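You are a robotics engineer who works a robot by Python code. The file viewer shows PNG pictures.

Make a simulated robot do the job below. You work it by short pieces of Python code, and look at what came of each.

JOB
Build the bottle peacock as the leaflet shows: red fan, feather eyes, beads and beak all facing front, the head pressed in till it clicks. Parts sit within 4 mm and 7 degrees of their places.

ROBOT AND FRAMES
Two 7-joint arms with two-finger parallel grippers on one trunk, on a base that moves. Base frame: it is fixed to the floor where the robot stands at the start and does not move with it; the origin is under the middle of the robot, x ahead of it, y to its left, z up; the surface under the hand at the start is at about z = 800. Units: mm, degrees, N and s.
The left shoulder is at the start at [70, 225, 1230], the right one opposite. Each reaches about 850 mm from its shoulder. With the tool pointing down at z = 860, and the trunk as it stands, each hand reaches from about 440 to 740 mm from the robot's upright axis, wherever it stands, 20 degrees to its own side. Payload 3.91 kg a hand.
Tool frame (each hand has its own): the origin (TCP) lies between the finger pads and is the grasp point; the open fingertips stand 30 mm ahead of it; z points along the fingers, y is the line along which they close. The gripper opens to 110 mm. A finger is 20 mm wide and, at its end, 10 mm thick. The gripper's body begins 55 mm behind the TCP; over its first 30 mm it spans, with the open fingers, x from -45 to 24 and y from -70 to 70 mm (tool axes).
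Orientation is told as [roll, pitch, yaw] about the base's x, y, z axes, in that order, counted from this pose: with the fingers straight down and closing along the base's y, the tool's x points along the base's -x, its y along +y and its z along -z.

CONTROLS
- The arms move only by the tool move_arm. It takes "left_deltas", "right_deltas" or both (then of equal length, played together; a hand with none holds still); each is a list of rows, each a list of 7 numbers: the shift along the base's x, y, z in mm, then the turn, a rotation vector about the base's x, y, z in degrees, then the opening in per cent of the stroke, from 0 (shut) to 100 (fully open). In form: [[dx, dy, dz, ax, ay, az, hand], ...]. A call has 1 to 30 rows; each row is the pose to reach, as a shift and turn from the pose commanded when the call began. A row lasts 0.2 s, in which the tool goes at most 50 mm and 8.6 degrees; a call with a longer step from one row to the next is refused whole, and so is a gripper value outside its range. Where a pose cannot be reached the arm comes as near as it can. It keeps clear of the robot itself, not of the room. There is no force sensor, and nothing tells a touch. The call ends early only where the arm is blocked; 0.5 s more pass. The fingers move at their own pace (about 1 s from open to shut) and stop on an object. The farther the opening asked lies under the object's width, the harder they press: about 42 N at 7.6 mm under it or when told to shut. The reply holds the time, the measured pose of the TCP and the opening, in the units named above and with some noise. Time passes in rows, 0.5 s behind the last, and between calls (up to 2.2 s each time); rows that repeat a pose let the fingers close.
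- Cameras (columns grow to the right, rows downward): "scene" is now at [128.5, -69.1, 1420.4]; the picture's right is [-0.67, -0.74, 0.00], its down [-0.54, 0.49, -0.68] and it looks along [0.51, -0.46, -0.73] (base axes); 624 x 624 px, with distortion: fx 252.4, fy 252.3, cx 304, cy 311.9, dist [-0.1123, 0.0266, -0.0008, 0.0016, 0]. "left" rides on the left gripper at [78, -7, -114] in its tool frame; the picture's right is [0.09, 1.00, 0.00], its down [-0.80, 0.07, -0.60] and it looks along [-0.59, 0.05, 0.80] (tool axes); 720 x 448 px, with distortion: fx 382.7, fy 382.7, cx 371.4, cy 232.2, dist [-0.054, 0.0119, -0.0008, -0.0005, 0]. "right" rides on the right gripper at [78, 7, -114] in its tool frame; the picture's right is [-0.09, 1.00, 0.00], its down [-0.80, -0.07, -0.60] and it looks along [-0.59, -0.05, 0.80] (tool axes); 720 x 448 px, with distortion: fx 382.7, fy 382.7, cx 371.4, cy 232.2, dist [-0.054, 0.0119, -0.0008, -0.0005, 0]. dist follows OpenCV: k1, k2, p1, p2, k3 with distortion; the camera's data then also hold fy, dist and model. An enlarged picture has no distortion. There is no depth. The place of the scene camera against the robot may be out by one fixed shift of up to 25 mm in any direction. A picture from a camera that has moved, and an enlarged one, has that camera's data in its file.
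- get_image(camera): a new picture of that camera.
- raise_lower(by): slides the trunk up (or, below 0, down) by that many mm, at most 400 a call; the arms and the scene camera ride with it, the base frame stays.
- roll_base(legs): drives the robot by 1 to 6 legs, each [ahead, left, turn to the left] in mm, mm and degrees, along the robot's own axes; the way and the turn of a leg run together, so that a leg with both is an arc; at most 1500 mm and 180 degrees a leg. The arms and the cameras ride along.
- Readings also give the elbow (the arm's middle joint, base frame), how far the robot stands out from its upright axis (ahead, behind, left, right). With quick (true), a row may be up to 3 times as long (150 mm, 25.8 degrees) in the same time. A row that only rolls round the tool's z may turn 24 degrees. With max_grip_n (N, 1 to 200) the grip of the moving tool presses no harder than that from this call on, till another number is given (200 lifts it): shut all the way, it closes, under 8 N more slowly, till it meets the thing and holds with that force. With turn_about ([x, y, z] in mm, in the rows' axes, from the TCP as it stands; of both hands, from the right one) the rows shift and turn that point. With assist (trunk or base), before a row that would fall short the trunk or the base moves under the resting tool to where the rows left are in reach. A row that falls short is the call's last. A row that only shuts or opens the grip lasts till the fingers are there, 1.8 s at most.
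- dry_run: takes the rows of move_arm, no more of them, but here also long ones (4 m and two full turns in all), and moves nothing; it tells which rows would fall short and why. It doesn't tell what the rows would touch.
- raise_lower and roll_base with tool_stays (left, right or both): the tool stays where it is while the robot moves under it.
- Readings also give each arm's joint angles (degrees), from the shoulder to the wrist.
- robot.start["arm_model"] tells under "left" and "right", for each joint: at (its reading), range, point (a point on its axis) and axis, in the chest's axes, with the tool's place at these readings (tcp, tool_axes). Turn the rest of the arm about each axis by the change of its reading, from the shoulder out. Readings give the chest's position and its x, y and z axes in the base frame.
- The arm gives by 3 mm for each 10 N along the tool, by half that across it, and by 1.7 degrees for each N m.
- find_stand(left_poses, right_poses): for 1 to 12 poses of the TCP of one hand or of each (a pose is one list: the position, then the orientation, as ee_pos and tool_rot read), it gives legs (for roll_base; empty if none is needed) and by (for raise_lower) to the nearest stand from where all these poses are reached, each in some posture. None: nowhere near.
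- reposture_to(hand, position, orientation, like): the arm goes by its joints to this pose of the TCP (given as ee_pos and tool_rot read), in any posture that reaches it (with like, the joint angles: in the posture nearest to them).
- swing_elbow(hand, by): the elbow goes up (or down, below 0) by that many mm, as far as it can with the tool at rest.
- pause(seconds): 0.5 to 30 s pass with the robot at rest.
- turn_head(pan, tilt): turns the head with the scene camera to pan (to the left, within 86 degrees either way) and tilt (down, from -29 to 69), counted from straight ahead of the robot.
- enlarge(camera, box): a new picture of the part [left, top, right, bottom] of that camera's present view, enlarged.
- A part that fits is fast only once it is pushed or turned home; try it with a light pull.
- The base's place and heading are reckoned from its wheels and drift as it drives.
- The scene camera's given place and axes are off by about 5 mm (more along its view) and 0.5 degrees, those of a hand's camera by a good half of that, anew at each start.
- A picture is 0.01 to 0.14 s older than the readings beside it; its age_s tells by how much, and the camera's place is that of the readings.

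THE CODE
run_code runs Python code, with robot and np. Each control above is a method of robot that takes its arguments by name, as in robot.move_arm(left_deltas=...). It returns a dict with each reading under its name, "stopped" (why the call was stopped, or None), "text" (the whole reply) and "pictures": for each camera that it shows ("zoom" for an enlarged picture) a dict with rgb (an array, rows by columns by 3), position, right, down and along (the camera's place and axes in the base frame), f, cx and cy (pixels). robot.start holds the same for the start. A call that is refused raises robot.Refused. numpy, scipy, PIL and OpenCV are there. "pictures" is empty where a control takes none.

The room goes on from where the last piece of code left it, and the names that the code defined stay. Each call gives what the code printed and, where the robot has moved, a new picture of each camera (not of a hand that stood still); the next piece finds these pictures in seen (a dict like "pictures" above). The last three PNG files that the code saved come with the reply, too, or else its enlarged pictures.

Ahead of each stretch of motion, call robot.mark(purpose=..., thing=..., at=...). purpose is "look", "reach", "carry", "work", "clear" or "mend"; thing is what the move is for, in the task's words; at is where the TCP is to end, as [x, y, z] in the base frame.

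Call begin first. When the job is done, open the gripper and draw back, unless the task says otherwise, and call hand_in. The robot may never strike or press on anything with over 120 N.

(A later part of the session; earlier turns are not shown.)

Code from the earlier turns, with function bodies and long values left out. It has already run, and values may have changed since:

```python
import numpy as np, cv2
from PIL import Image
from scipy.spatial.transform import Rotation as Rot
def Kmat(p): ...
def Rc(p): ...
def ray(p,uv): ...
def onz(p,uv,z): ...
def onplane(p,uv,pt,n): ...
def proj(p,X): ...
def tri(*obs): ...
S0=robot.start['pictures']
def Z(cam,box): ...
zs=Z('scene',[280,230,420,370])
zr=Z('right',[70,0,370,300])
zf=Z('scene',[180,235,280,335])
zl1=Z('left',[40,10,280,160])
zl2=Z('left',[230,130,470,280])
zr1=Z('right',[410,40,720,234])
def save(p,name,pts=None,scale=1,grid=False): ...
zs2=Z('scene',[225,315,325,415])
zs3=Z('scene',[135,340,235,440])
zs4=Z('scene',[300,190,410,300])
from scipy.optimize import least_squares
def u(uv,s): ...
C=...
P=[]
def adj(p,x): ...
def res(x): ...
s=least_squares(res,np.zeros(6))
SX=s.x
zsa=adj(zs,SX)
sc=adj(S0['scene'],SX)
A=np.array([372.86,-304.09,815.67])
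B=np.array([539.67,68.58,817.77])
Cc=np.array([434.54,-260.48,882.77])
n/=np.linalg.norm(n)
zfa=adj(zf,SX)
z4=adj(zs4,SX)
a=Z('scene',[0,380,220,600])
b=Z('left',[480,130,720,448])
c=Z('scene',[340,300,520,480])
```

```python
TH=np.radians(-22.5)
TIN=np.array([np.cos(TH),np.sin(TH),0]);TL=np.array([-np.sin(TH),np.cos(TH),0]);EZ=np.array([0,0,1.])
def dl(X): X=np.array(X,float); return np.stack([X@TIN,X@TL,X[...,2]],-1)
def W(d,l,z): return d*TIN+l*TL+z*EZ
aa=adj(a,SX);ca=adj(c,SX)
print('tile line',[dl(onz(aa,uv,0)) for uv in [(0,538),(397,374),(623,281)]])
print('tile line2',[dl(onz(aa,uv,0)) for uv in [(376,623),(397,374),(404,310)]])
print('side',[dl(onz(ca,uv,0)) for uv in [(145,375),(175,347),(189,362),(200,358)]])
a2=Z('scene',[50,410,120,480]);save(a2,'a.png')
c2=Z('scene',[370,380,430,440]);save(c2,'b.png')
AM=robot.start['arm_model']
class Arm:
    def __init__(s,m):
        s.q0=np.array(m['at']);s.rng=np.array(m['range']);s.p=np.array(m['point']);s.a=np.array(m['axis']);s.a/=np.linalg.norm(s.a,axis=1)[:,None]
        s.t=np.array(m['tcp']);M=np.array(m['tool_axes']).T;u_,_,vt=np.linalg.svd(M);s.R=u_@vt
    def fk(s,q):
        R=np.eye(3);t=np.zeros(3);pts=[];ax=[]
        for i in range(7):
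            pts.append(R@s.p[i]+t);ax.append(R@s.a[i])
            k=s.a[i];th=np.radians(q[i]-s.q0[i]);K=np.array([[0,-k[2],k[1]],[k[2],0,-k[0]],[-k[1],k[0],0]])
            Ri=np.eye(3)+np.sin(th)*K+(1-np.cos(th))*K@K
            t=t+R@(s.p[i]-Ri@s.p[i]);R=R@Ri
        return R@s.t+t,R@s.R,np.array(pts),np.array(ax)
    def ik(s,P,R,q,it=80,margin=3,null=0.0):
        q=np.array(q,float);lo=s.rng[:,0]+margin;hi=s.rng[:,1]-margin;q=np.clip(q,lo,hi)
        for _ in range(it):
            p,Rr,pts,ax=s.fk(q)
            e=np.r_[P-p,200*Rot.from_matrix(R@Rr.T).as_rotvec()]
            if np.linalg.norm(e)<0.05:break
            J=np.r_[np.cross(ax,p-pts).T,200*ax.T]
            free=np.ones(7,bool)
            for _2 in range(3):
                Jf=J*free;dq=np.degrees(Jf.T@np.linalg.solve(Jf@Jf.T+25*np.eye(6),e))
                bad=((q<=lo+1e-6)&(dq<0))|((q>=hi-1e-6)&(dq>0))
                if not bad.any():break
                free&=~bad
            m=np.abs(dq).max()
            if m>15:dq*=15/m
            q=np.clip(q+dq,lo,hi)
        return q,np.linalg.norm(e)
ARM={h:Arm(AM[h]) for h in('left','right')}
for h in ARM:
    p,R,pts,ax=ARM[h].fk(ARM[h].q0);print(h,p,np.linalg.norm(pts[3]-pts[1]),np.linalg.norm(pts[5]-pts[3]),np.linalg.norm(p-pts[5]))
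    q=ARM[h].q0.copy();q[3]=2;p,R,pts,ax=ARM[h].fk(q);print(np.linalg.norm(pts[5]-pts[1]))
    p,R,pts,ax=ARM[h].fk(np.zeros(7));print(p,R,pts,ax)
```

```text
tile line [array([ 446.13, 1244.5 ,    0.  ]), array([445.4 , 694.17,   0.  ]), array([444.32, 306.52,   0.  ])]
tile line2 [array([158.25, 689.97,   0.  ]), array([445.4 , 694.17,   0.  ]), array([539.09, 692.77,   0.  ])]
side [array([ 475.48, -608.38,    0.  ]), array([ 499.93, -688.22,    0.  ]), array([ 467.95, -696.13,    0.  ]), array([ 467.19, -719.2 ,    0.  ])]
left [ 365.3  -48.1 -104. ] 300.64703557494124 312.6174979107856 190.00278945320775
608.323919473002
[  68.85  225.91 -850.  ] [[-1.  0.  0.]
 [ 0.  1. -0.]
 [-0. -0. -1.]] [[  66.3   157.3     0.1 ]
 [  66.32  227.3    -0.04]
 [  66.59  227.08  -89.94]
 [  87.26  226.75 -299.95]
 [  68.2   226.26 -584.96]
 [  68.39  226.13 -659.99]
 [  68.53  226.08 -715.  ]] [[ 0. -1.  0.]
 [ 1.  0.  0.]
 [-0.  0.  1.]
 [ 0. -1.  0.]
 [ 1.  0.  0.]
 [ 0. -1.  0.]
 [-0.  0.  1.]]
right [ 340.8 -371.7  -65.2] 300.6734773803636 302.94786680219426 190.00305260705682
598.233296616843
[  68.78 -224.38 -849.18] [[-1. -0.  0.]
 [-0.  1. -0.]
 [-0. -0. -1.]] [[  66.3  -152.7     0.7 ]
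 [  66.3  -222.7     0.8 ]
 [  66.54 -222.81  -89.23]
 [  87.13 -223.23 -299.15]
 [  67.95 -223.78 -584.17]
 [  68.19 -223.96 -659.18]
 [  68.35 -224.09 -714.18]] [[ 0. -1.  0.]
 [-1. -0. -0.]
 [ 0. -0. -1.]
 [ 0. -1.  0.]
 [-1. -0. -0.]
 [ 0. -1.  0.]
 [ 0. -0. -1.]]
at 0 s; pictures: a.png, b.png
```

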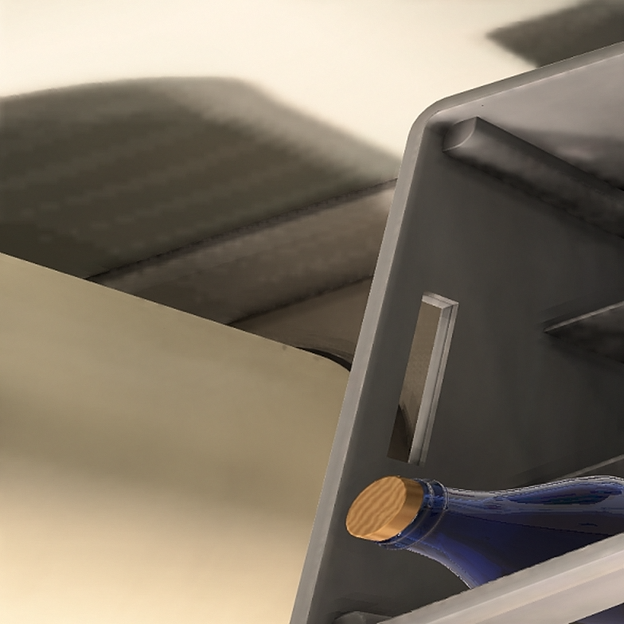

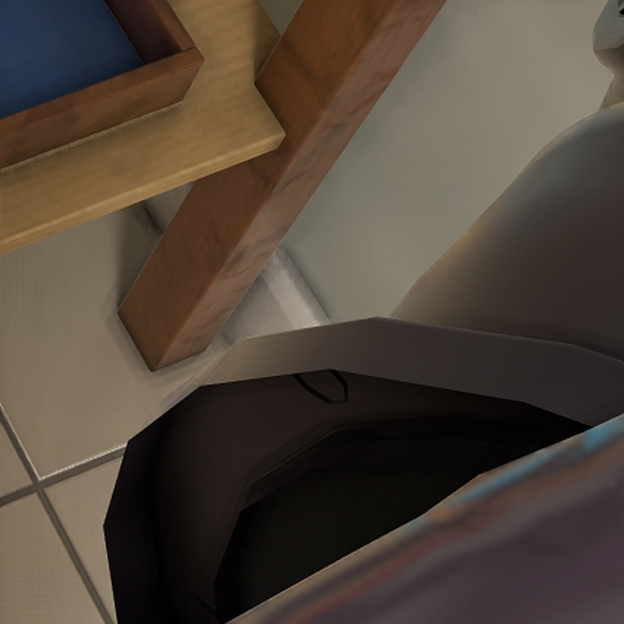

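```python
print('back wall floor',[dl(onz(adj(a2,SX),uv,0)) for uv in [(228,324),(373,277)]])
print('side floor',[dl(onz(adj(c2,SX),uv,0)) for uv in [(143,205),(160,235),(225,340)]])
RD=np.diag([-1.,1,-1])
def Rz(a): return Rot.from_euler('z',a,degrees=True).as_matrix()
def Rax(ax,a): return Rot.from_rotvec(np.array(ax,float)/np.linalg.norm(ax)*np.radians(a)).as_matrix()
def Rtool(rpy): return Rot.from_euler('xyz',rpy,degrees=True).as_matrix()@RD
def rpy(R): return Rot.from_matrix(R@RD.T).as_euler('xyz',degrees=True)
rng_=np.random.default_rng(0)
def sols(h,stand,P,R,n=12,q0=None):
    # stand: d,l,heading(base frame),dz
    c=W(stand[0],stand[1],1229.7+stand[3]);Rb=Rz(stand[2]);c=c+Rb@np.array([4.9,-1.3,0])
    A=ARM[h];out=[]
    for i in range(n):
        q=(A.q0 if q0 is None else q0) if i==0 else rng_.uniform(A.rng[:,0],A.rng[:,1])
        q,e=A.ik(Rb.T@(P-c),Rb.T@R,q,it=50)
        if e<0.5:
            pts=A.fk(q)[2]@Rb.T+c
            out.append((q,dl(pts[3]),np.min(np.r_[q-A.rng[:,0],A.rng[:,1]-q])))
    return out
import time;t=time.time()
FH=-14.7
for stand in [(120,-150,-22.5,0),(120,-100,-45,0),(120,-200,-45,0)]:
  print(stand)
  for h in('left','right'):
    for name,P,R in [('fan pick',W(790,-338,915),Rz(-22.5+90)@RD),('fan pick',W(790,-338,915),Rz(-22.5-90)@RD),('f y',W(770,-60,950),Rz(-22.5+90)@RD),('f y',W(770,-60,950),Rz(-22.5-90)@RD),('f far',W(770,240,950),Rz(-22.5+90)@RD),('f far',W(770,240,950),Rz(-22.5-90)@RD),('ins',W(680,-345,1010),Rz(FH+90)@RD),('ins',W(680,-345,1010),Rz(FH-90)@RD)]:
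        s=sols(h,stand,P,R,n=5)
        print(' ',h,name,rpy(R),len(s),(max(s,key=lambda x:x[2])[:2] if s else ''))
print(time.time()-t)
```

```text
back wall floor [array([ 875.07, 1078.76,    0.  ]), array([874.29, 989.15,  -0.  ])]
side floor [array([ 563.23, -654.25,    0.  ]), array([ 543.64, -653.59,    0.  ]), array([ 476.63, -654.38,    0.  ])]
(120, -150, -22.5, 0)
  left fan pick [ 0.   0.  67.5] 0 
  left fan pick [   0.     0.  -112.5] 0 
  left f y [ 0.   0.  67.5] 3 (array([  96.23,   -6.7 , -130.7 ,   29.29,  -73.26,   38.82, -140.45]), array([ 486.97,   25.9 , 1249.87]))
  left f y [   0.     0.  -112.5] 2 (array([ 97.82, -20.  , 136.27,  31.94,  70.78,  40.54, 164.11]), array([ 477.04,  -13.62, 1255.37]))
  left f far [ 0.   0.  67.5] 2 (array([  53.2 ,   12.19,   17.92,   50.01,  -28.3 , -105.77,   97.04]), array([ 436.85,  145.06, 1070.67]))
  left f far [   0.     0.  -112.5] 1 (array([ 92.21,  15.54, 138.13,  16.49,  75.03,  47.13, 142.43]), array([ 477.03,  169.18, 1226.46]))
  left ins [ 0.   0.  75.3] 0 
  left ins [   0.     0.  -104.7] 0 
  right fan pick [ 0.   0.  67.5] 3 (array([ 88.32,  -3.7 , 138.07,  15.54,  71.4 ,  45.18, 159.69]), array([ 490.97, -367.9 , 1207.71]))
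  right fan pick [   0.     0.  -112.5] 2 (array([  50.06,   -2.73,   -4.07,   51.01,    7.55, -101.38,   87.29]), array([ 434.24, -358.6 , 1054.13]))
  right f y [ 0.   0.  67.5] 0 
  right f y [   0.     0.  -112.5] 0 
  right f far [ 0.   0.  67.5] 0 
  right f far [   0.     0.  -112.5] 0 
  right ins [ 0.   0.  75.3] 0 
  right ins [   0.     0.  -104.7] 0 
(120, -100, -45, 0)
  left fan pick [ 0.   0.  67.5] 0 
  left fan pick [   0.     0.  -112.5] 0 
  left f y [ 0.   0.  67.5] 2 (array([ 105.02,   34.63, -122.02,   70.25,  -72.17,   19.39, -122.34]), array([ 563.45,  130.39, 1286.45]))
  left f y [   0.     0.  -112.5] 1 (array([  96.83,   37.  , -106.41,   66.94,  -81.  ,    9.81,   52.42]), array([ 566.44,  138.5 , 1254.45]))
  left f far [ 0.   0.  67.5] 3 (array([ 98.41,  11.03, 105.51,  66.4 ,  77.42,  14.58, -55.4 ]), array([ 567.85,   41.76, 1267.64]))
  left f far [   0.     0.  -112.5] 3 (array([105.54,  12.77, 115.18,  70.06,  67.64,  24.  , 118.32]), array([ 563.21,   52.  , 1299.47]))
  left ins [ 0.   0.  75.3] 2 (array([ 108.12,  -14.45, -133.99,   41.69,  -68.52,   47.39,  -91.38]), array([ 493.98, -106.34, 1306.72]))
  left ins [   0.     0.  -104.7] 1 (array([ 102.5 ,  -16.02, -124.3 ,   30.57,  -81.  ,   38.52,   76.22]), array([ 492.55, -116.5 , 1281.13]))
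  right fan pick [ 0.   0.  67.5] 0 
  right fan pick [   0.     0.  -112.5] 0 
  right f y [ 0.   0.  67.5] 0 
  right f y [   0.     0.  -112.5] 0 
  right f far [ 0.   0.  67.5] 0 
  right f far [   0.     0.  -112.5] 0 
  right ins [ 0.   0.  75.3] 1 (array([ 113.21,   -9.51, -138.5 ,   52.87,  -58.06,   48.91,   36.27]), array([ 378.68, -381.55, 1333.25]))
  right ins [   0.     0.  -104.7] 0 
(120, -200, -45, 0)
  left fan pick [ 0.   0.  67.5] 1 (array([ 61.77, -12.39,  -9.96,  29.47,  54.47, -93.62,  73.64]), array([ 493.12, -183.49, 1109.74]))
  left fan pick [   0.     0.  -112.5] 2 (array([ 52.5 ,  -7.62,  -8.82,  46.37,  13.95, -99.7 , -69.87]), array([ 485.01, -153.27, 1065.48]))
  left f y [ 0.   0.  67.5] 3 (array([ 108.62,   48.72, -124.85,   76.2 ,  -72.94,   16.65, -131.27]), array([ 541.76,  102.23, 1286.25]))
  left f y [   0.     0.  -112.5] 2 (array([-60.02, 138.13,  33.28,  80.29, -58.27,  27.28,  57.56]), array([ 537.88,   79.61, 1330.74]))
  left f far [ 0.   0.  67.5] 2 (array([ -48.92,  136.93,  -28.08,   68.81,   -3.97,   49.88, -120.36]), array([ 511.86,  111.76, 1356.25]))
  left f far [   0.     0.  -112.5] 3 (array([  30.72,   31.73,   40.43,   68.88,    1.43, -111.93, -118.48]), array([ 466.6 ,   83.37, 1024.1 ]))
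  left ins [ 0.   0.  75.3] 2 (array([ 107.23,   12.15, -112.34,   68.43,  -79.13,   22.52,  -94.62]), array([ 553.61,  -86.16, 1311.29]))
  left ins [   0.     0.  -104.7] 1 (array([ 115.15,    9.05, -126.25,   72.79,  -66.64,   33.02,   92.84]), array([ 538.47,  -94.75, 1346.77]))
  right fan pick [ 0.   0.  67.5] 0 
  right fan pick [   0.     0.  -112.5] 0 
  right f y [ 0.   0.  67.5] 0 
  right f y [   0.     0.  -112.5] 0 
  right f far [ 0.   0.  67.5] 0 
  right f far [   0.     0.  -112.5] 0 
  right ins [ 0.   0.  75.3] 0 
  right ins [   0.     0.  -104.7] 0 
7.994070053100586
at 0 s; pictures: none, as the robot has not moved
```

```python
for n_,s_,l_ in [('yellow disc',(227.5,433.5),(368,103)),('flower',(244,427.5),(340,88)),('sieve',(262,422),(310,73))]:
    X,e=tri((sc,s_),(S0['left'],l_));print(n_,dl(X),e)
zsh=adj(Z('scene',[200,350,400,470]),SX)
for z in (400,450,500,550):
    print(z,dl(onz(zsh,(45,470),z)),dl(onz(zsh,(607,253),z)))
# rectify the leaflet from the scene camera
e1=(A-B)/np.linalg.norm(A-B); e2=np.cross(n,e1); e2*=np.sign(e2[2]); e2/=np.linalg.norm(e2)
def rectify(p,O,ex,ey,x0,x1,y0,y1,s):
    xs=np.arange(x0,x1,1/s);ys=np.arange(y1,y0,-1/s)
    G=O+xs[None,:,None]*ex+ys[:,None,None]*ey
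    uv=proj(p,G.reshape(-1,3)).reshape(len(ys),len(xs),2).astype(np.float32)
    return cv2.remap(p['rgb'],uv[...,0],uv[...,1],cv2.INTER_CUBIC)
za=adj(Z('scene',[240,345,305,395]),SX)
Image.fromarray(rectify(za,B,e1,e2,215,395,5,95,6)).save('a.png')
zb=adj(Z('scene',[162,365,217,412]),SX)
Image.fromarray(rectify(zb,B,e1,e2,50,160,5,100,8)).save('b.png')
zc=adj(Z('scene',[210,275,300,335]),SX)
Image.fromarray(rectify(zc,B,e1,e2,200,405,165,270,5)).save('c.png')
```

```text
yellow disc [536.5  176.11 392.34] [1.52 1.52]
flower [527.15 105.83 422.1 ] [1.52 1.52]
sieve [539.9   36.89 382.85] [2.65 2.65]
400 [451.34 240.2  400.  ] [ 451.76 -541.53  400.  ]
450 [436.03 228.16 450.  ] [ 436.44 -514.83  450.  ]
500 [420.73 216.12 500.  ] [ 421.11 -488.14  500.  ]
550 [405.42 204.08 550.  ] [ 405.78 -461.44  550.  ]
at 0 s; pictures: a.png, b.png, c.png
```

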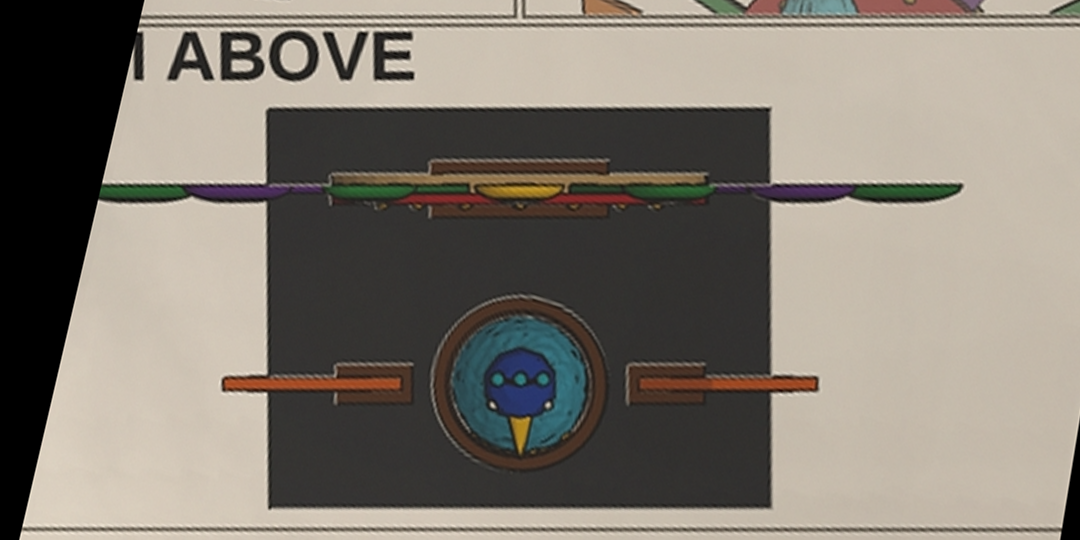

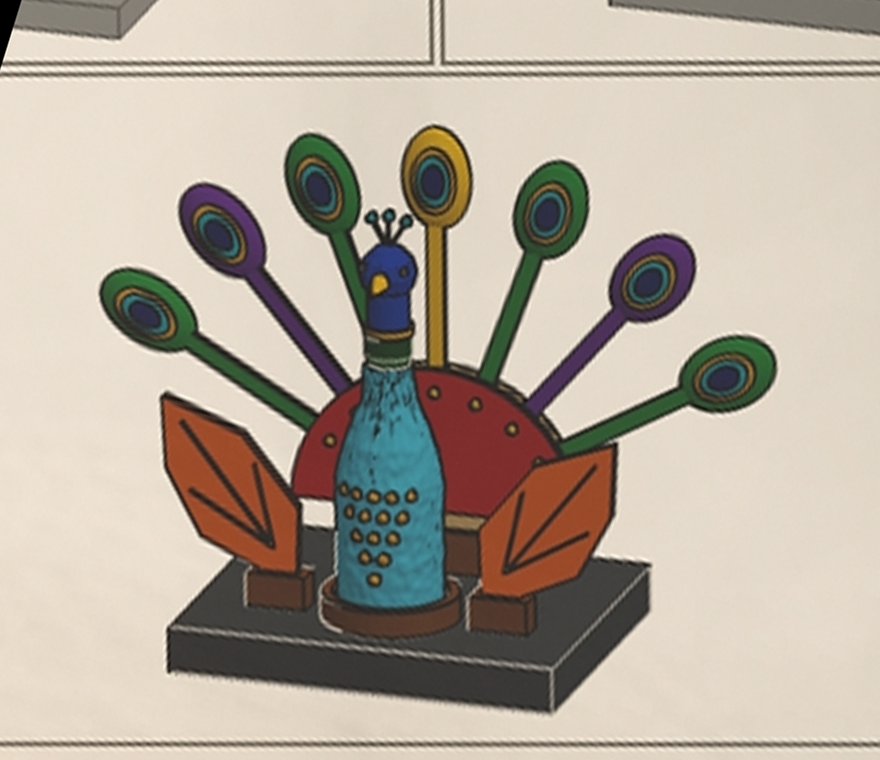

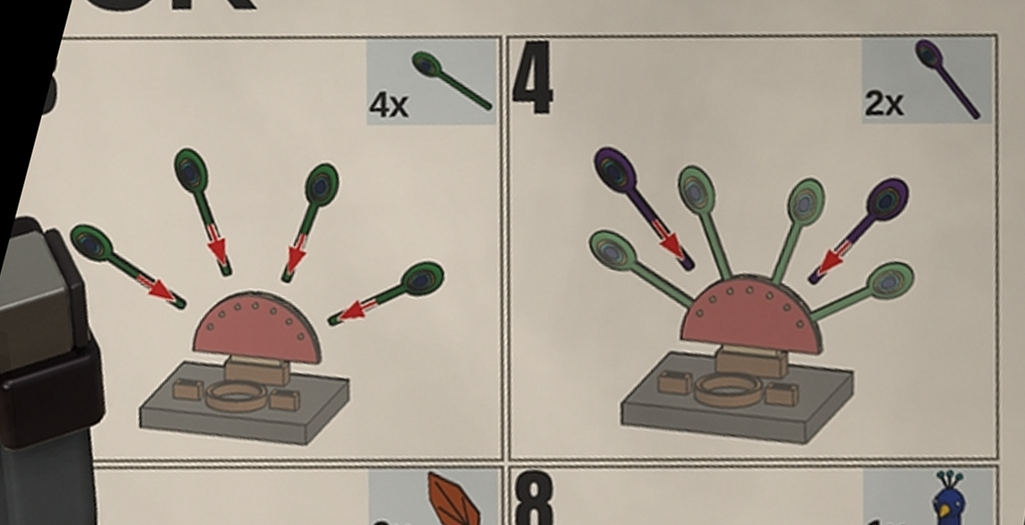

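```python
FC=np.array([486,-580,870.]);FH=-14.7
FN=Rz(FH)@np.array([1.,0,0]);FL_=Rz(FH)@np.array([0,1.,0])
def fanpt(ang,r): return FC+r*(np.sin(np.radians(ang))*FL_+np.cos(np.radians(ang))*EZ)   # ang>0: left
im=S0['scene']['rgb'].copy();im=cv2.resize(im,None,fx=1.5,fy=1.5)
for stand,col in [((150,-60,15),(255,0,0)),((150,-40,25),(0,255,0)),((150,-40,35),(0,128,255))]:
    Rb=Rz(stand[2]-22.5);c=W(stand[0],stand[1],0)
    pts=np.array([Rb.T@(fanpt(a_,r_)-c) for a_ in range(-60,61,20) for r_ in (75,175)])
    for p_ in proj(sc,pts): cv2.circle(im,(int(p_[0]*1.5),int(p_[1]*1.5)),3,col,-1)
Image.fromarray(im).save('a.png')
def grip(base_head,side,lean):
    # closing along the plane normal; side=+1 camera on left, -1 camera on right; lean>0: wrist to the left
    nrm=Rz(base_head)@np.array([1.,0,0])
    return Rax(nrm,-lean)@Rz(base_head-90*side)@RD
def best(h,stand,P,R,n=8):
    s=[x for x in sols(h,stand,P,R,n=n) if x[1][2]>1180+stand[3]]
    return sorted(s,key=lambda x:-x[2])
for stand in [(150,-40,2.5,0),(150,-60,7.5,0)]:
    print(stand)
    for name,G,R in [('fan pick',W(790,-338,915),grip(-22.5,-1,0)),('fan put',fanpt(0,60),grip(FH,-1,0)),
       ('g37 +35',W(790,37,960),grip(-22.5,1,35)),('ins -60',fanpt(-60,215),grip(FH,1,-25)),
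       ('g235 -35',W(790,235,960),grip(-22.5,-1,-35)),('ins 60',fanpt(60,215),grip(FH,-1,25)),
       ('g86',W(790,86,960),grip(-22.5,1,0)),('ins -20',fanpt(-20,215),grip(FH,1,-20)),
       ('g135',W(790,135,960),grip(-22.5,-1,0)),('ins 20',fanpt(20,215),grip(FH,-1,20))]:
        s=best('right',stand,G-15*R[:,2],R)
        print(' ',name,[(x[0].round(0),x[1].round(0)) for x in s[:2]])
```

```text
(150, -40, 2.5, 0)
  fan pick [(array([106.,   9., 118.,  79.,  63.,  22., 116.]), array([ 594., -152., 1304.])), (array([-44., 126.,   2.,  83., -45.,  31.,  46.]), array([ 535., -374., 1346.]))]
  fan put [(array([  1., 114., -27., 110., -59.,  15.,  35.]), array([ 440., -458., 1346.])), (array([105.,  -2., 107., 108.,  69.,  10.,  92.]), array([ 576.,  -96., 1304.]))]
  g37 +35 []
  ins -60 [(array([-30., 108., -17.,  47., -75.,  68., 157.]), array([ 485., -447., 1299.])), (array([-30., 108., -17.,  47., -76.,  67., 156.]), array([ 486., -447., 1298.]))]
  g235 -35 [(array([  94.,   16., -110.,   54.,  -42.,   27.,   76.]), array([ 602., -148., 1244.]))]
  ins 60 [(array([ 131.,   37., -143.,  116.,  -80.,   15.,   80.]), array([ 560., -285., 1380.])), (array([-48., 144.,  36., 116., -78.,  16.,  80.]), array([ 558., -281., 1386.]))]
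  g86 [(array([  99.,   11., -113.,   46.,  -81.,   21., -121.]), array([ 594., -125., 1270.]))]
  ins -20 [(array([  -3.,  143.,  -52.,   96.,   -9.,   65., -136.]), array([ 412., -376., 1461.])), (array([  -3.,  143.,  -52.,   96.,   -8.,   65., -136.]), array([ 412., -376., 1461.]))]
  g135 [(array([  96.,   -6., -125.,   23.,  -81.,   35.,   55.]), array([ 559.,  -47., 1252.])), (array([ 106.,   -3., -144.,   45.,  -57.,   49.,   79.]), array([ 562.,  -66., 1299.]))]
  ins 20 [(array([-11., 142.,   3., 121., -70.,  27.,  58.]), array([ 445., -352., 1460.])), (array([-11., 144.,   2., 121., -68.,  28.,  58.]), array([ 442., -345., 1466.]))]
(150, -60, 7.5, 0)
  fan pick [(array([-34., 119.,  -3.,  86., -51.,  26.,  44.]), array([ 540., -397., 1340.])), (array([-35., 116.,   2.,  85., -56.,  24.,  41.]), array([ 537., -407., 1326.]))]
  fan put [(array([ 15., 116., -42., 113., -58.,  14.,  36.]), array([ 446., -465., 1350.])), (array([-19., 144., -41., 117., -14.,  24.,  55.]), array([ 495., -336., 1448.]))]
  g37 +35 []
  ins -60 [(array([ -13.,  121.,  -72.,   69.,   32.,   70., -120.]), array([ 490., -431., 1364.])), (array([ -11.,  121.,  -71.,   70.,   24.,   71., -125.]), array([ 485., -432., 1367.]))]
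  g235 -35 [(array([ 80.,  21., -77.,  49., -62.,   7.,  56.]), array([ 614., -152., 1188.]))]
  ins 60 [(array([-45., 142.,  31., 119., -77.,  17.,  83.]), array([ 570., -281., 1392.])), (array([-43., 144.,  29., 120., -74.,  18.,  84.]), array([ 565., -274., 1401.]))]
  g86 [(array([ 110.,   14., -137.,   60.,  -61.,   37., -102.]), array([ 596., -128., 1321.]))]
  ins -20 [(array([140.,  28.,  98.,  89.,  81.,  46., -87.]), array([ 547., -274., 1424.])), (array([140.,  28.,  98.,  89.,  81.,  46., -87.]), array([ 547., -274., 1424.]))]
  g135 [(array([ 104.,    4., -134.,   43.,  -68.,   40.,   72.]), array([ 582.,  -75., 1289.])), (array([  98.,    4., -118.,   33.,  -81.,   28.,   59.]), array([ 583.,  -70., 1261.]))]
  ins 20 [(array([ -5., 139.,  -1., 124., -73.,  26.,  59.]), array([ 457., -369., 1454.])), (array([ -5., 139.,  -1., 124., -73.,  26.,  59.]), array([ 457., -368., 1455.]))]
at 0 s; pictures: a.png
```

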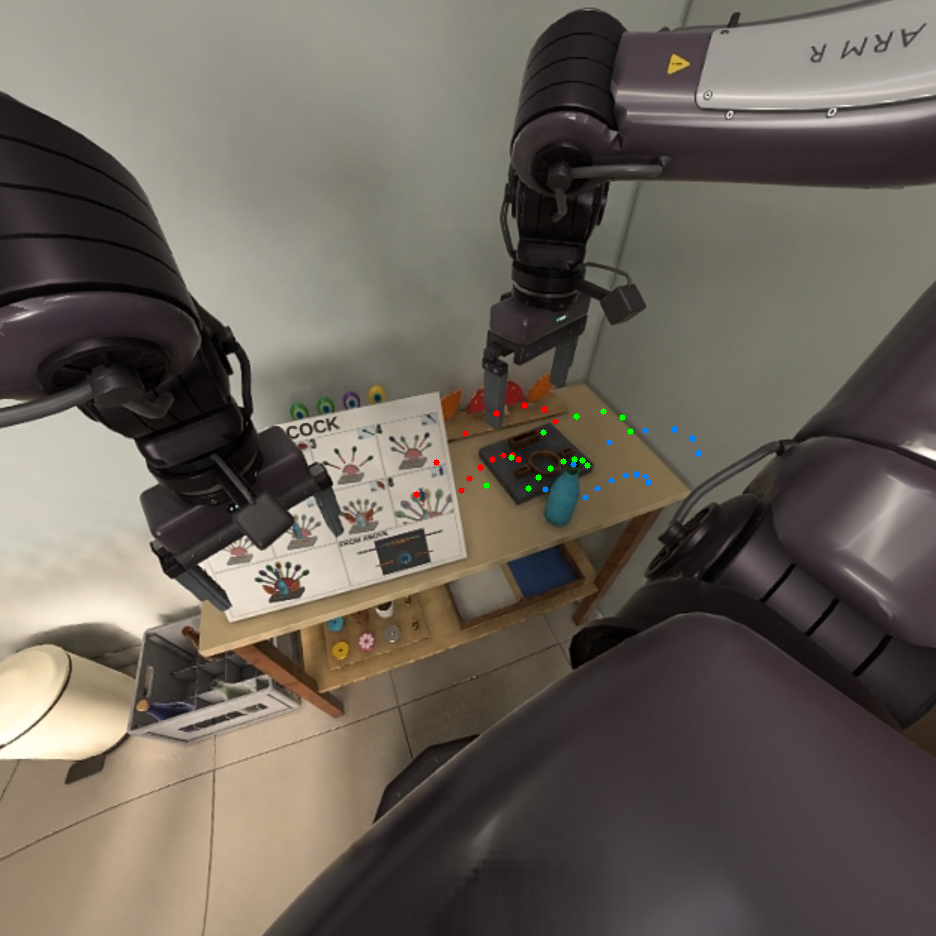

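```python
LOG=[]
def keep(r,tag=''):
    LOG.append((tag,{k:v for k,v in r.items() if k!='pictures'}));global ST;ST=r
    print(tag,'stopped:',r.get('stopped'),'| t',r['time'],'| base',r['robot x, y, heading'],'chest',r['chest position'])
    for h in('left','right'):
        print('  ',h,r[h+'_ee_pos'],r[h+'_tool_rot'],'gap',r[h+'_finger_gap'],'q',r[h+'_joint angles'],'elbow dl',dl(r[h+'_elbow']))
    return r
robot.mark(purpose='reach',thing='red fan',at=[float(v) for v in W(790,-338,915)])
r=keep(robot.roll_base(legs=[[141,-90,-22.7]]),'roll1')
print(r['text'])
```

```text
roll1 stopped: None | t 2.2 | base [124.0, -116.9, -22.3] chest [125.5, -118.3, 1229.5]
   left [448.1, -303.4, 1122.9] [0.1, 0.2, -22.3] gap 110.2 q [129.4, 6.3, -99.4, 102.8, -75.8, 37.0, -172.1] elbow dl [ 461.07  181.67 1416.2 ]
   right [302.3, -594.2, 1161.4] [0.2, 0.2, -22.3] gap 110.1 q [8.9, 128.0, 9.2, 121.1, -84.0, 41.6, 123.5] elbow dl [ 220.97 -517.53 1417.5 ]
time: 2.2
left_ee_pos: [448.1, -303.4, 1122.9]
left_tool_rot: [0.1, 0.2, -22.3]
left_finger_gap: 110.2
left_joint angles: [129.4, 6.3, -99.4, 102.8, -75.8, 37.0, -172.1]
left_elbow: [495.5, -8.6, 1416.2]
right_ee_pos: [302.3, -594.2, 1161.4]
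right_tool_rot: [0.2, 0.2, -22.3]
right_finger_gap: 110.1
right_joint angles: [8.9, 128.0, 9.2, 121.1, -84.0, 41.6, 123.5]
right_elbow: [6.1, -562.7, 1417.5]
trunk travel left (down, up): [-725.0, 215.0]
robot x, y, heading: [124.0, -116.9, -22.3]
stands out: [419.0, 265.0, 295.0, 544.0]
chest position: [125.5, -118.3, 1229.5]
chest axes: [[0.925, -0.38, -0.0035], [0.38, 0.925, 0.0023], [0.0024, -0.0035, 1.0]]
head pan, tilt: [-41.9, 46.6]
at 2 s; pictures: scene, right, left
```

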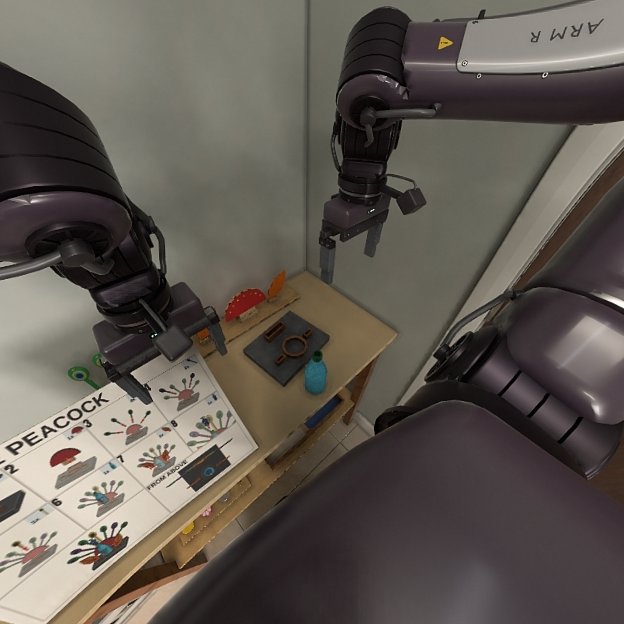

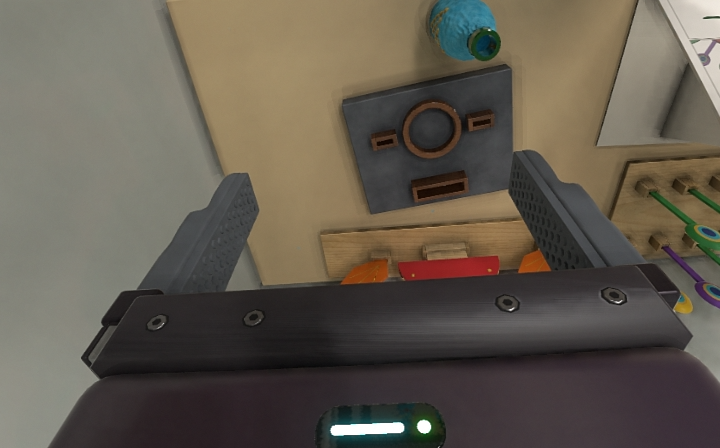

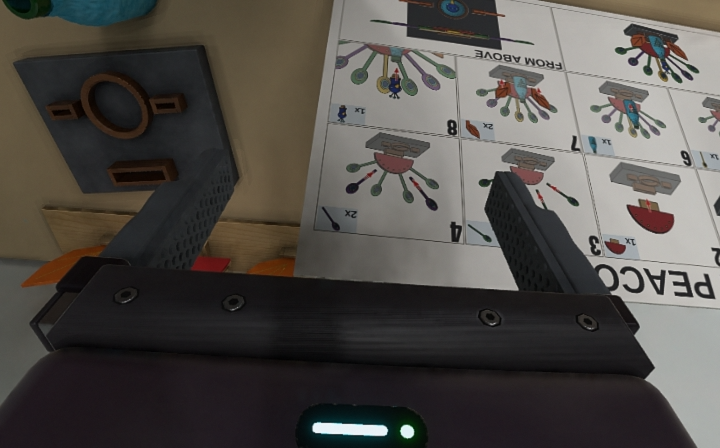

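```python
S1=dict(seen)
r1a=Z('right',[560,130,720,330]); s1a=Z('scene',[50,320,150,420]); l1a=Z('left',[470,130,720,310])
save(r1a,'a.png',scale=1.5);save(s1a,'b.png');save(l1a,'c.png')
```

```text
at 2 s; pictures: a.png, b.png, c.png
```

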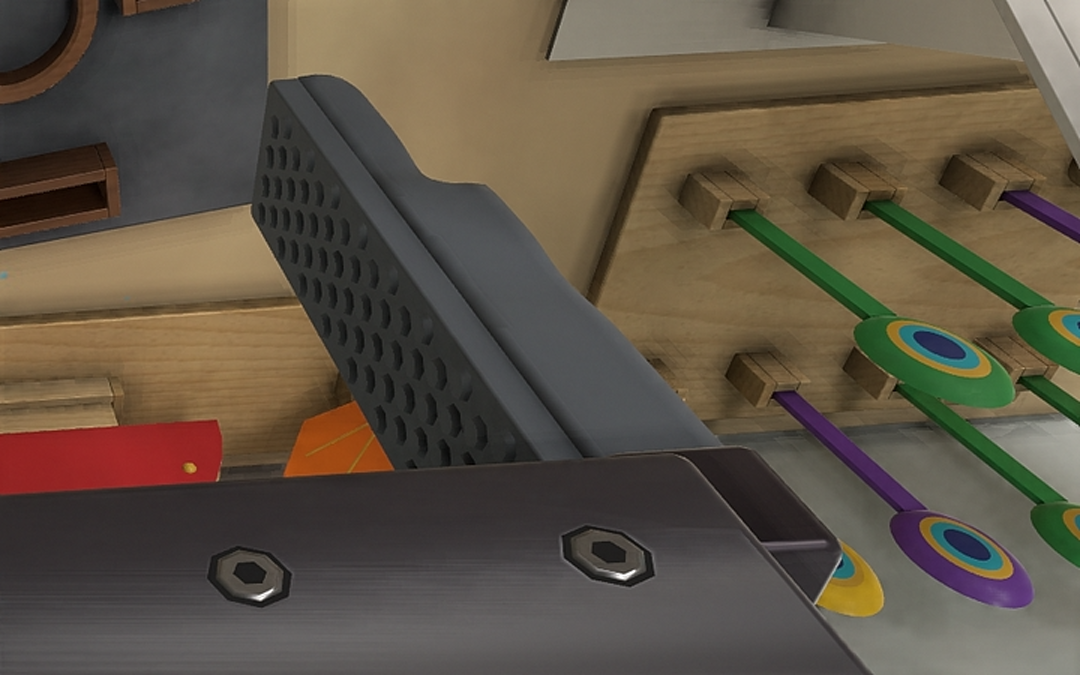

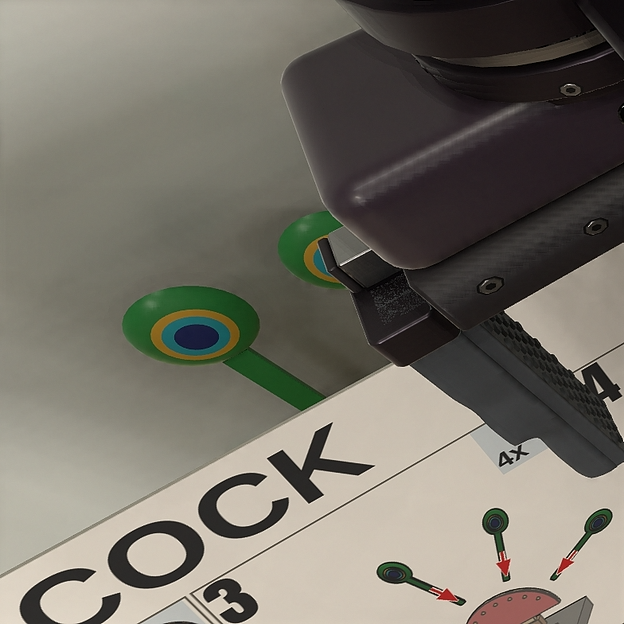

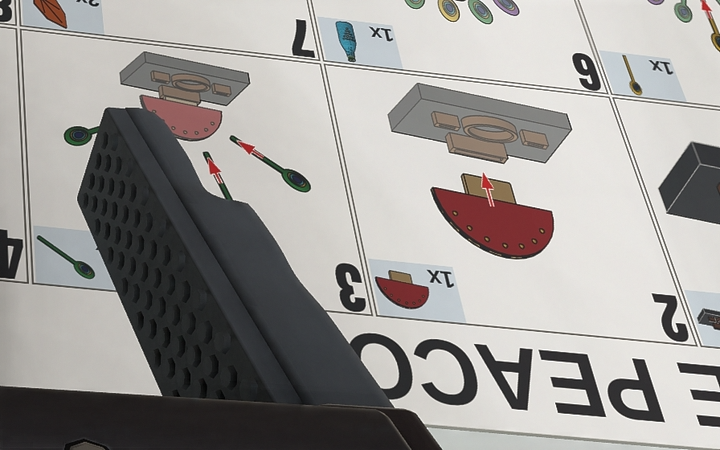

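```python
r1b=Z('right',[330,55,530,220]); l1b=Z('left',[5,35,250,200]); s1b=Z('scene',[235,300,340,405])
save(r1b,'a.png',scale=2);save(l1b,'b.png',scale=2);save(s1b,'c.png',scale=2)
```

```text
at 2 s; pictures: a.png, b.png, c.png
```

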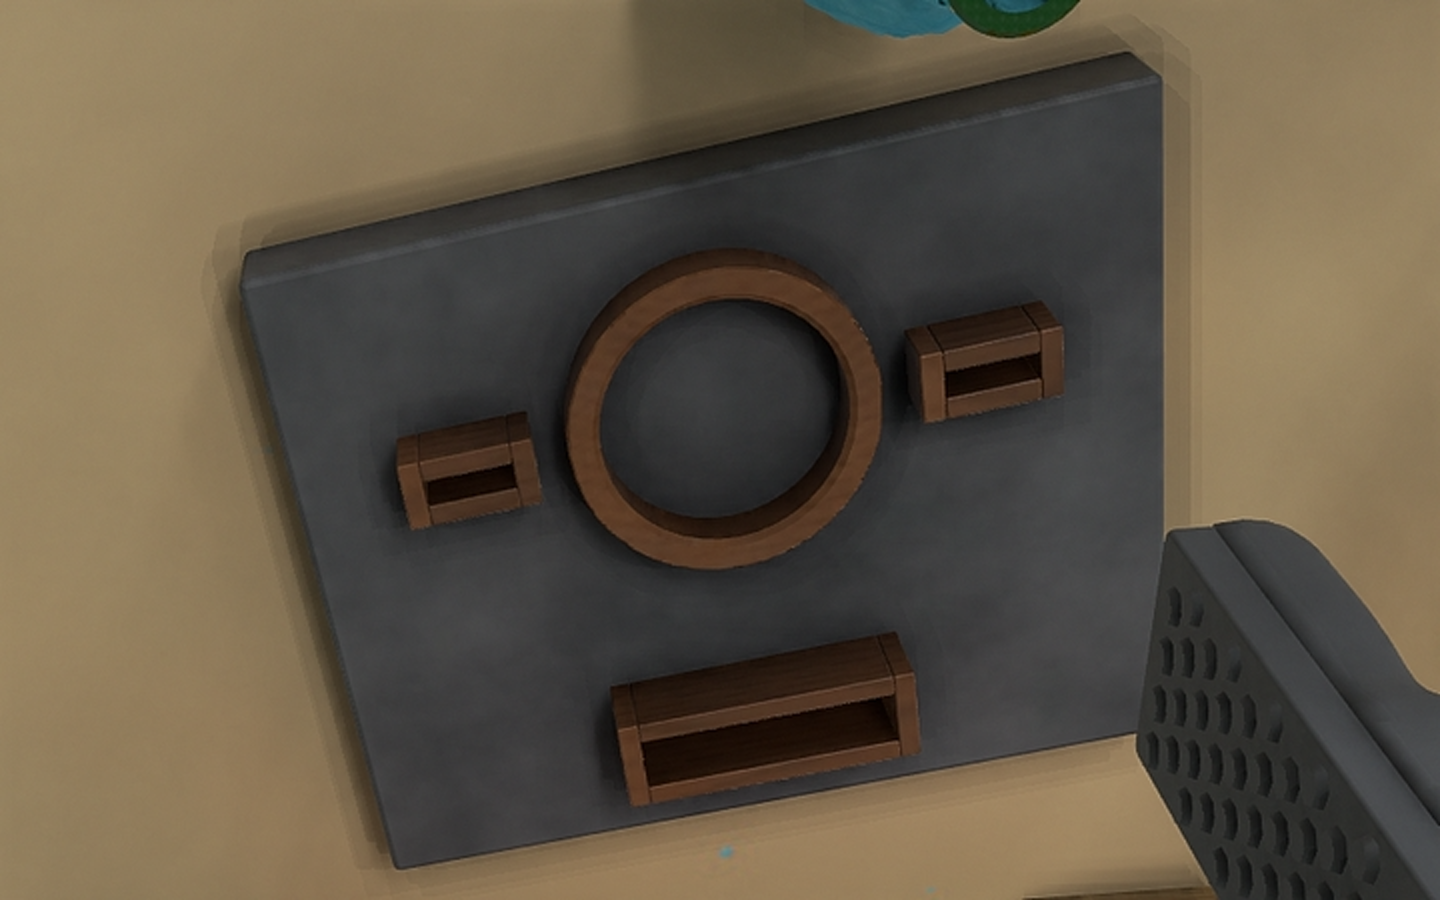

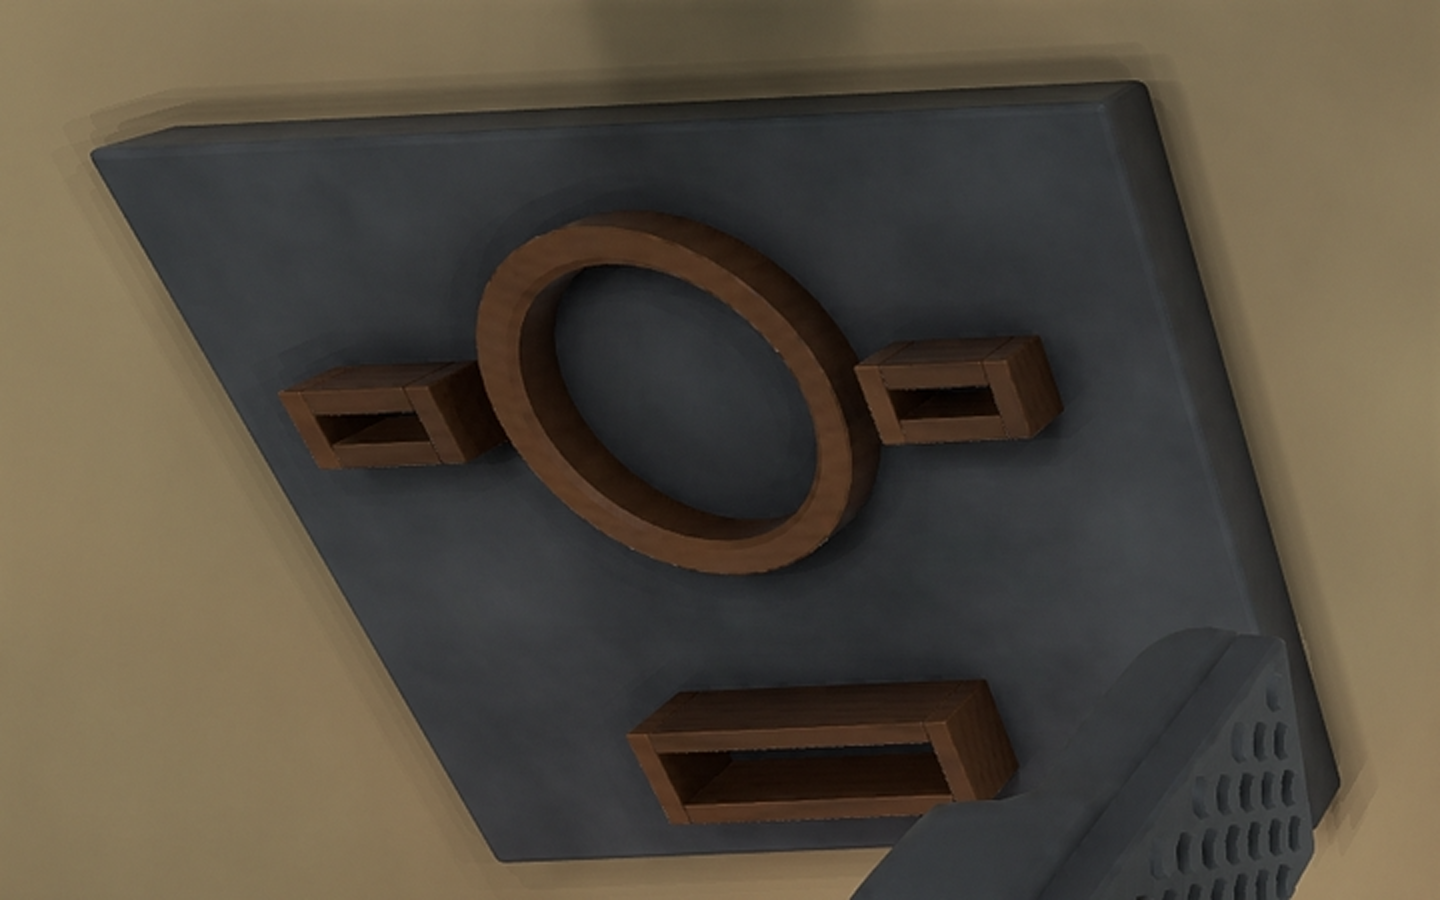

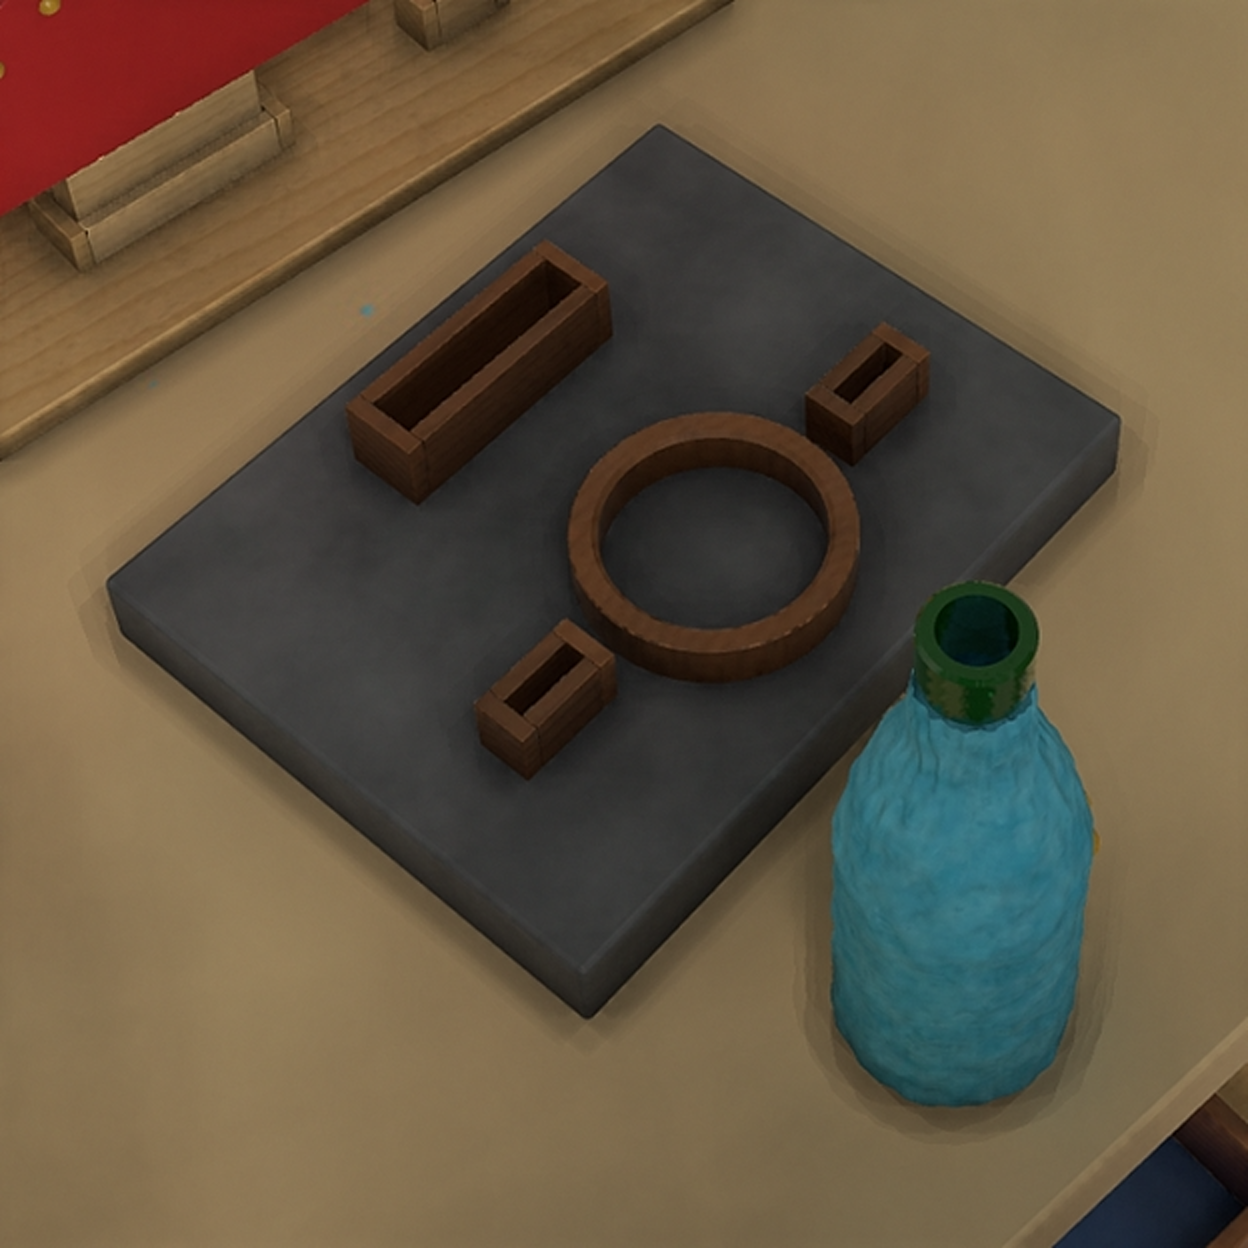

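```python
r1c=Z('right',[320,210,560,300]); r1d=Z('right',[410,0,530,75]); s1c=Z('scene',[190,255,300,365])
save(r1c,'a.png',scale=2);save(r1d,'b.png',scale=1.5);save(s1c,'c.png',scale=2)
```

```text
at 2 s; pictures: a.png, b.png, c.png
```

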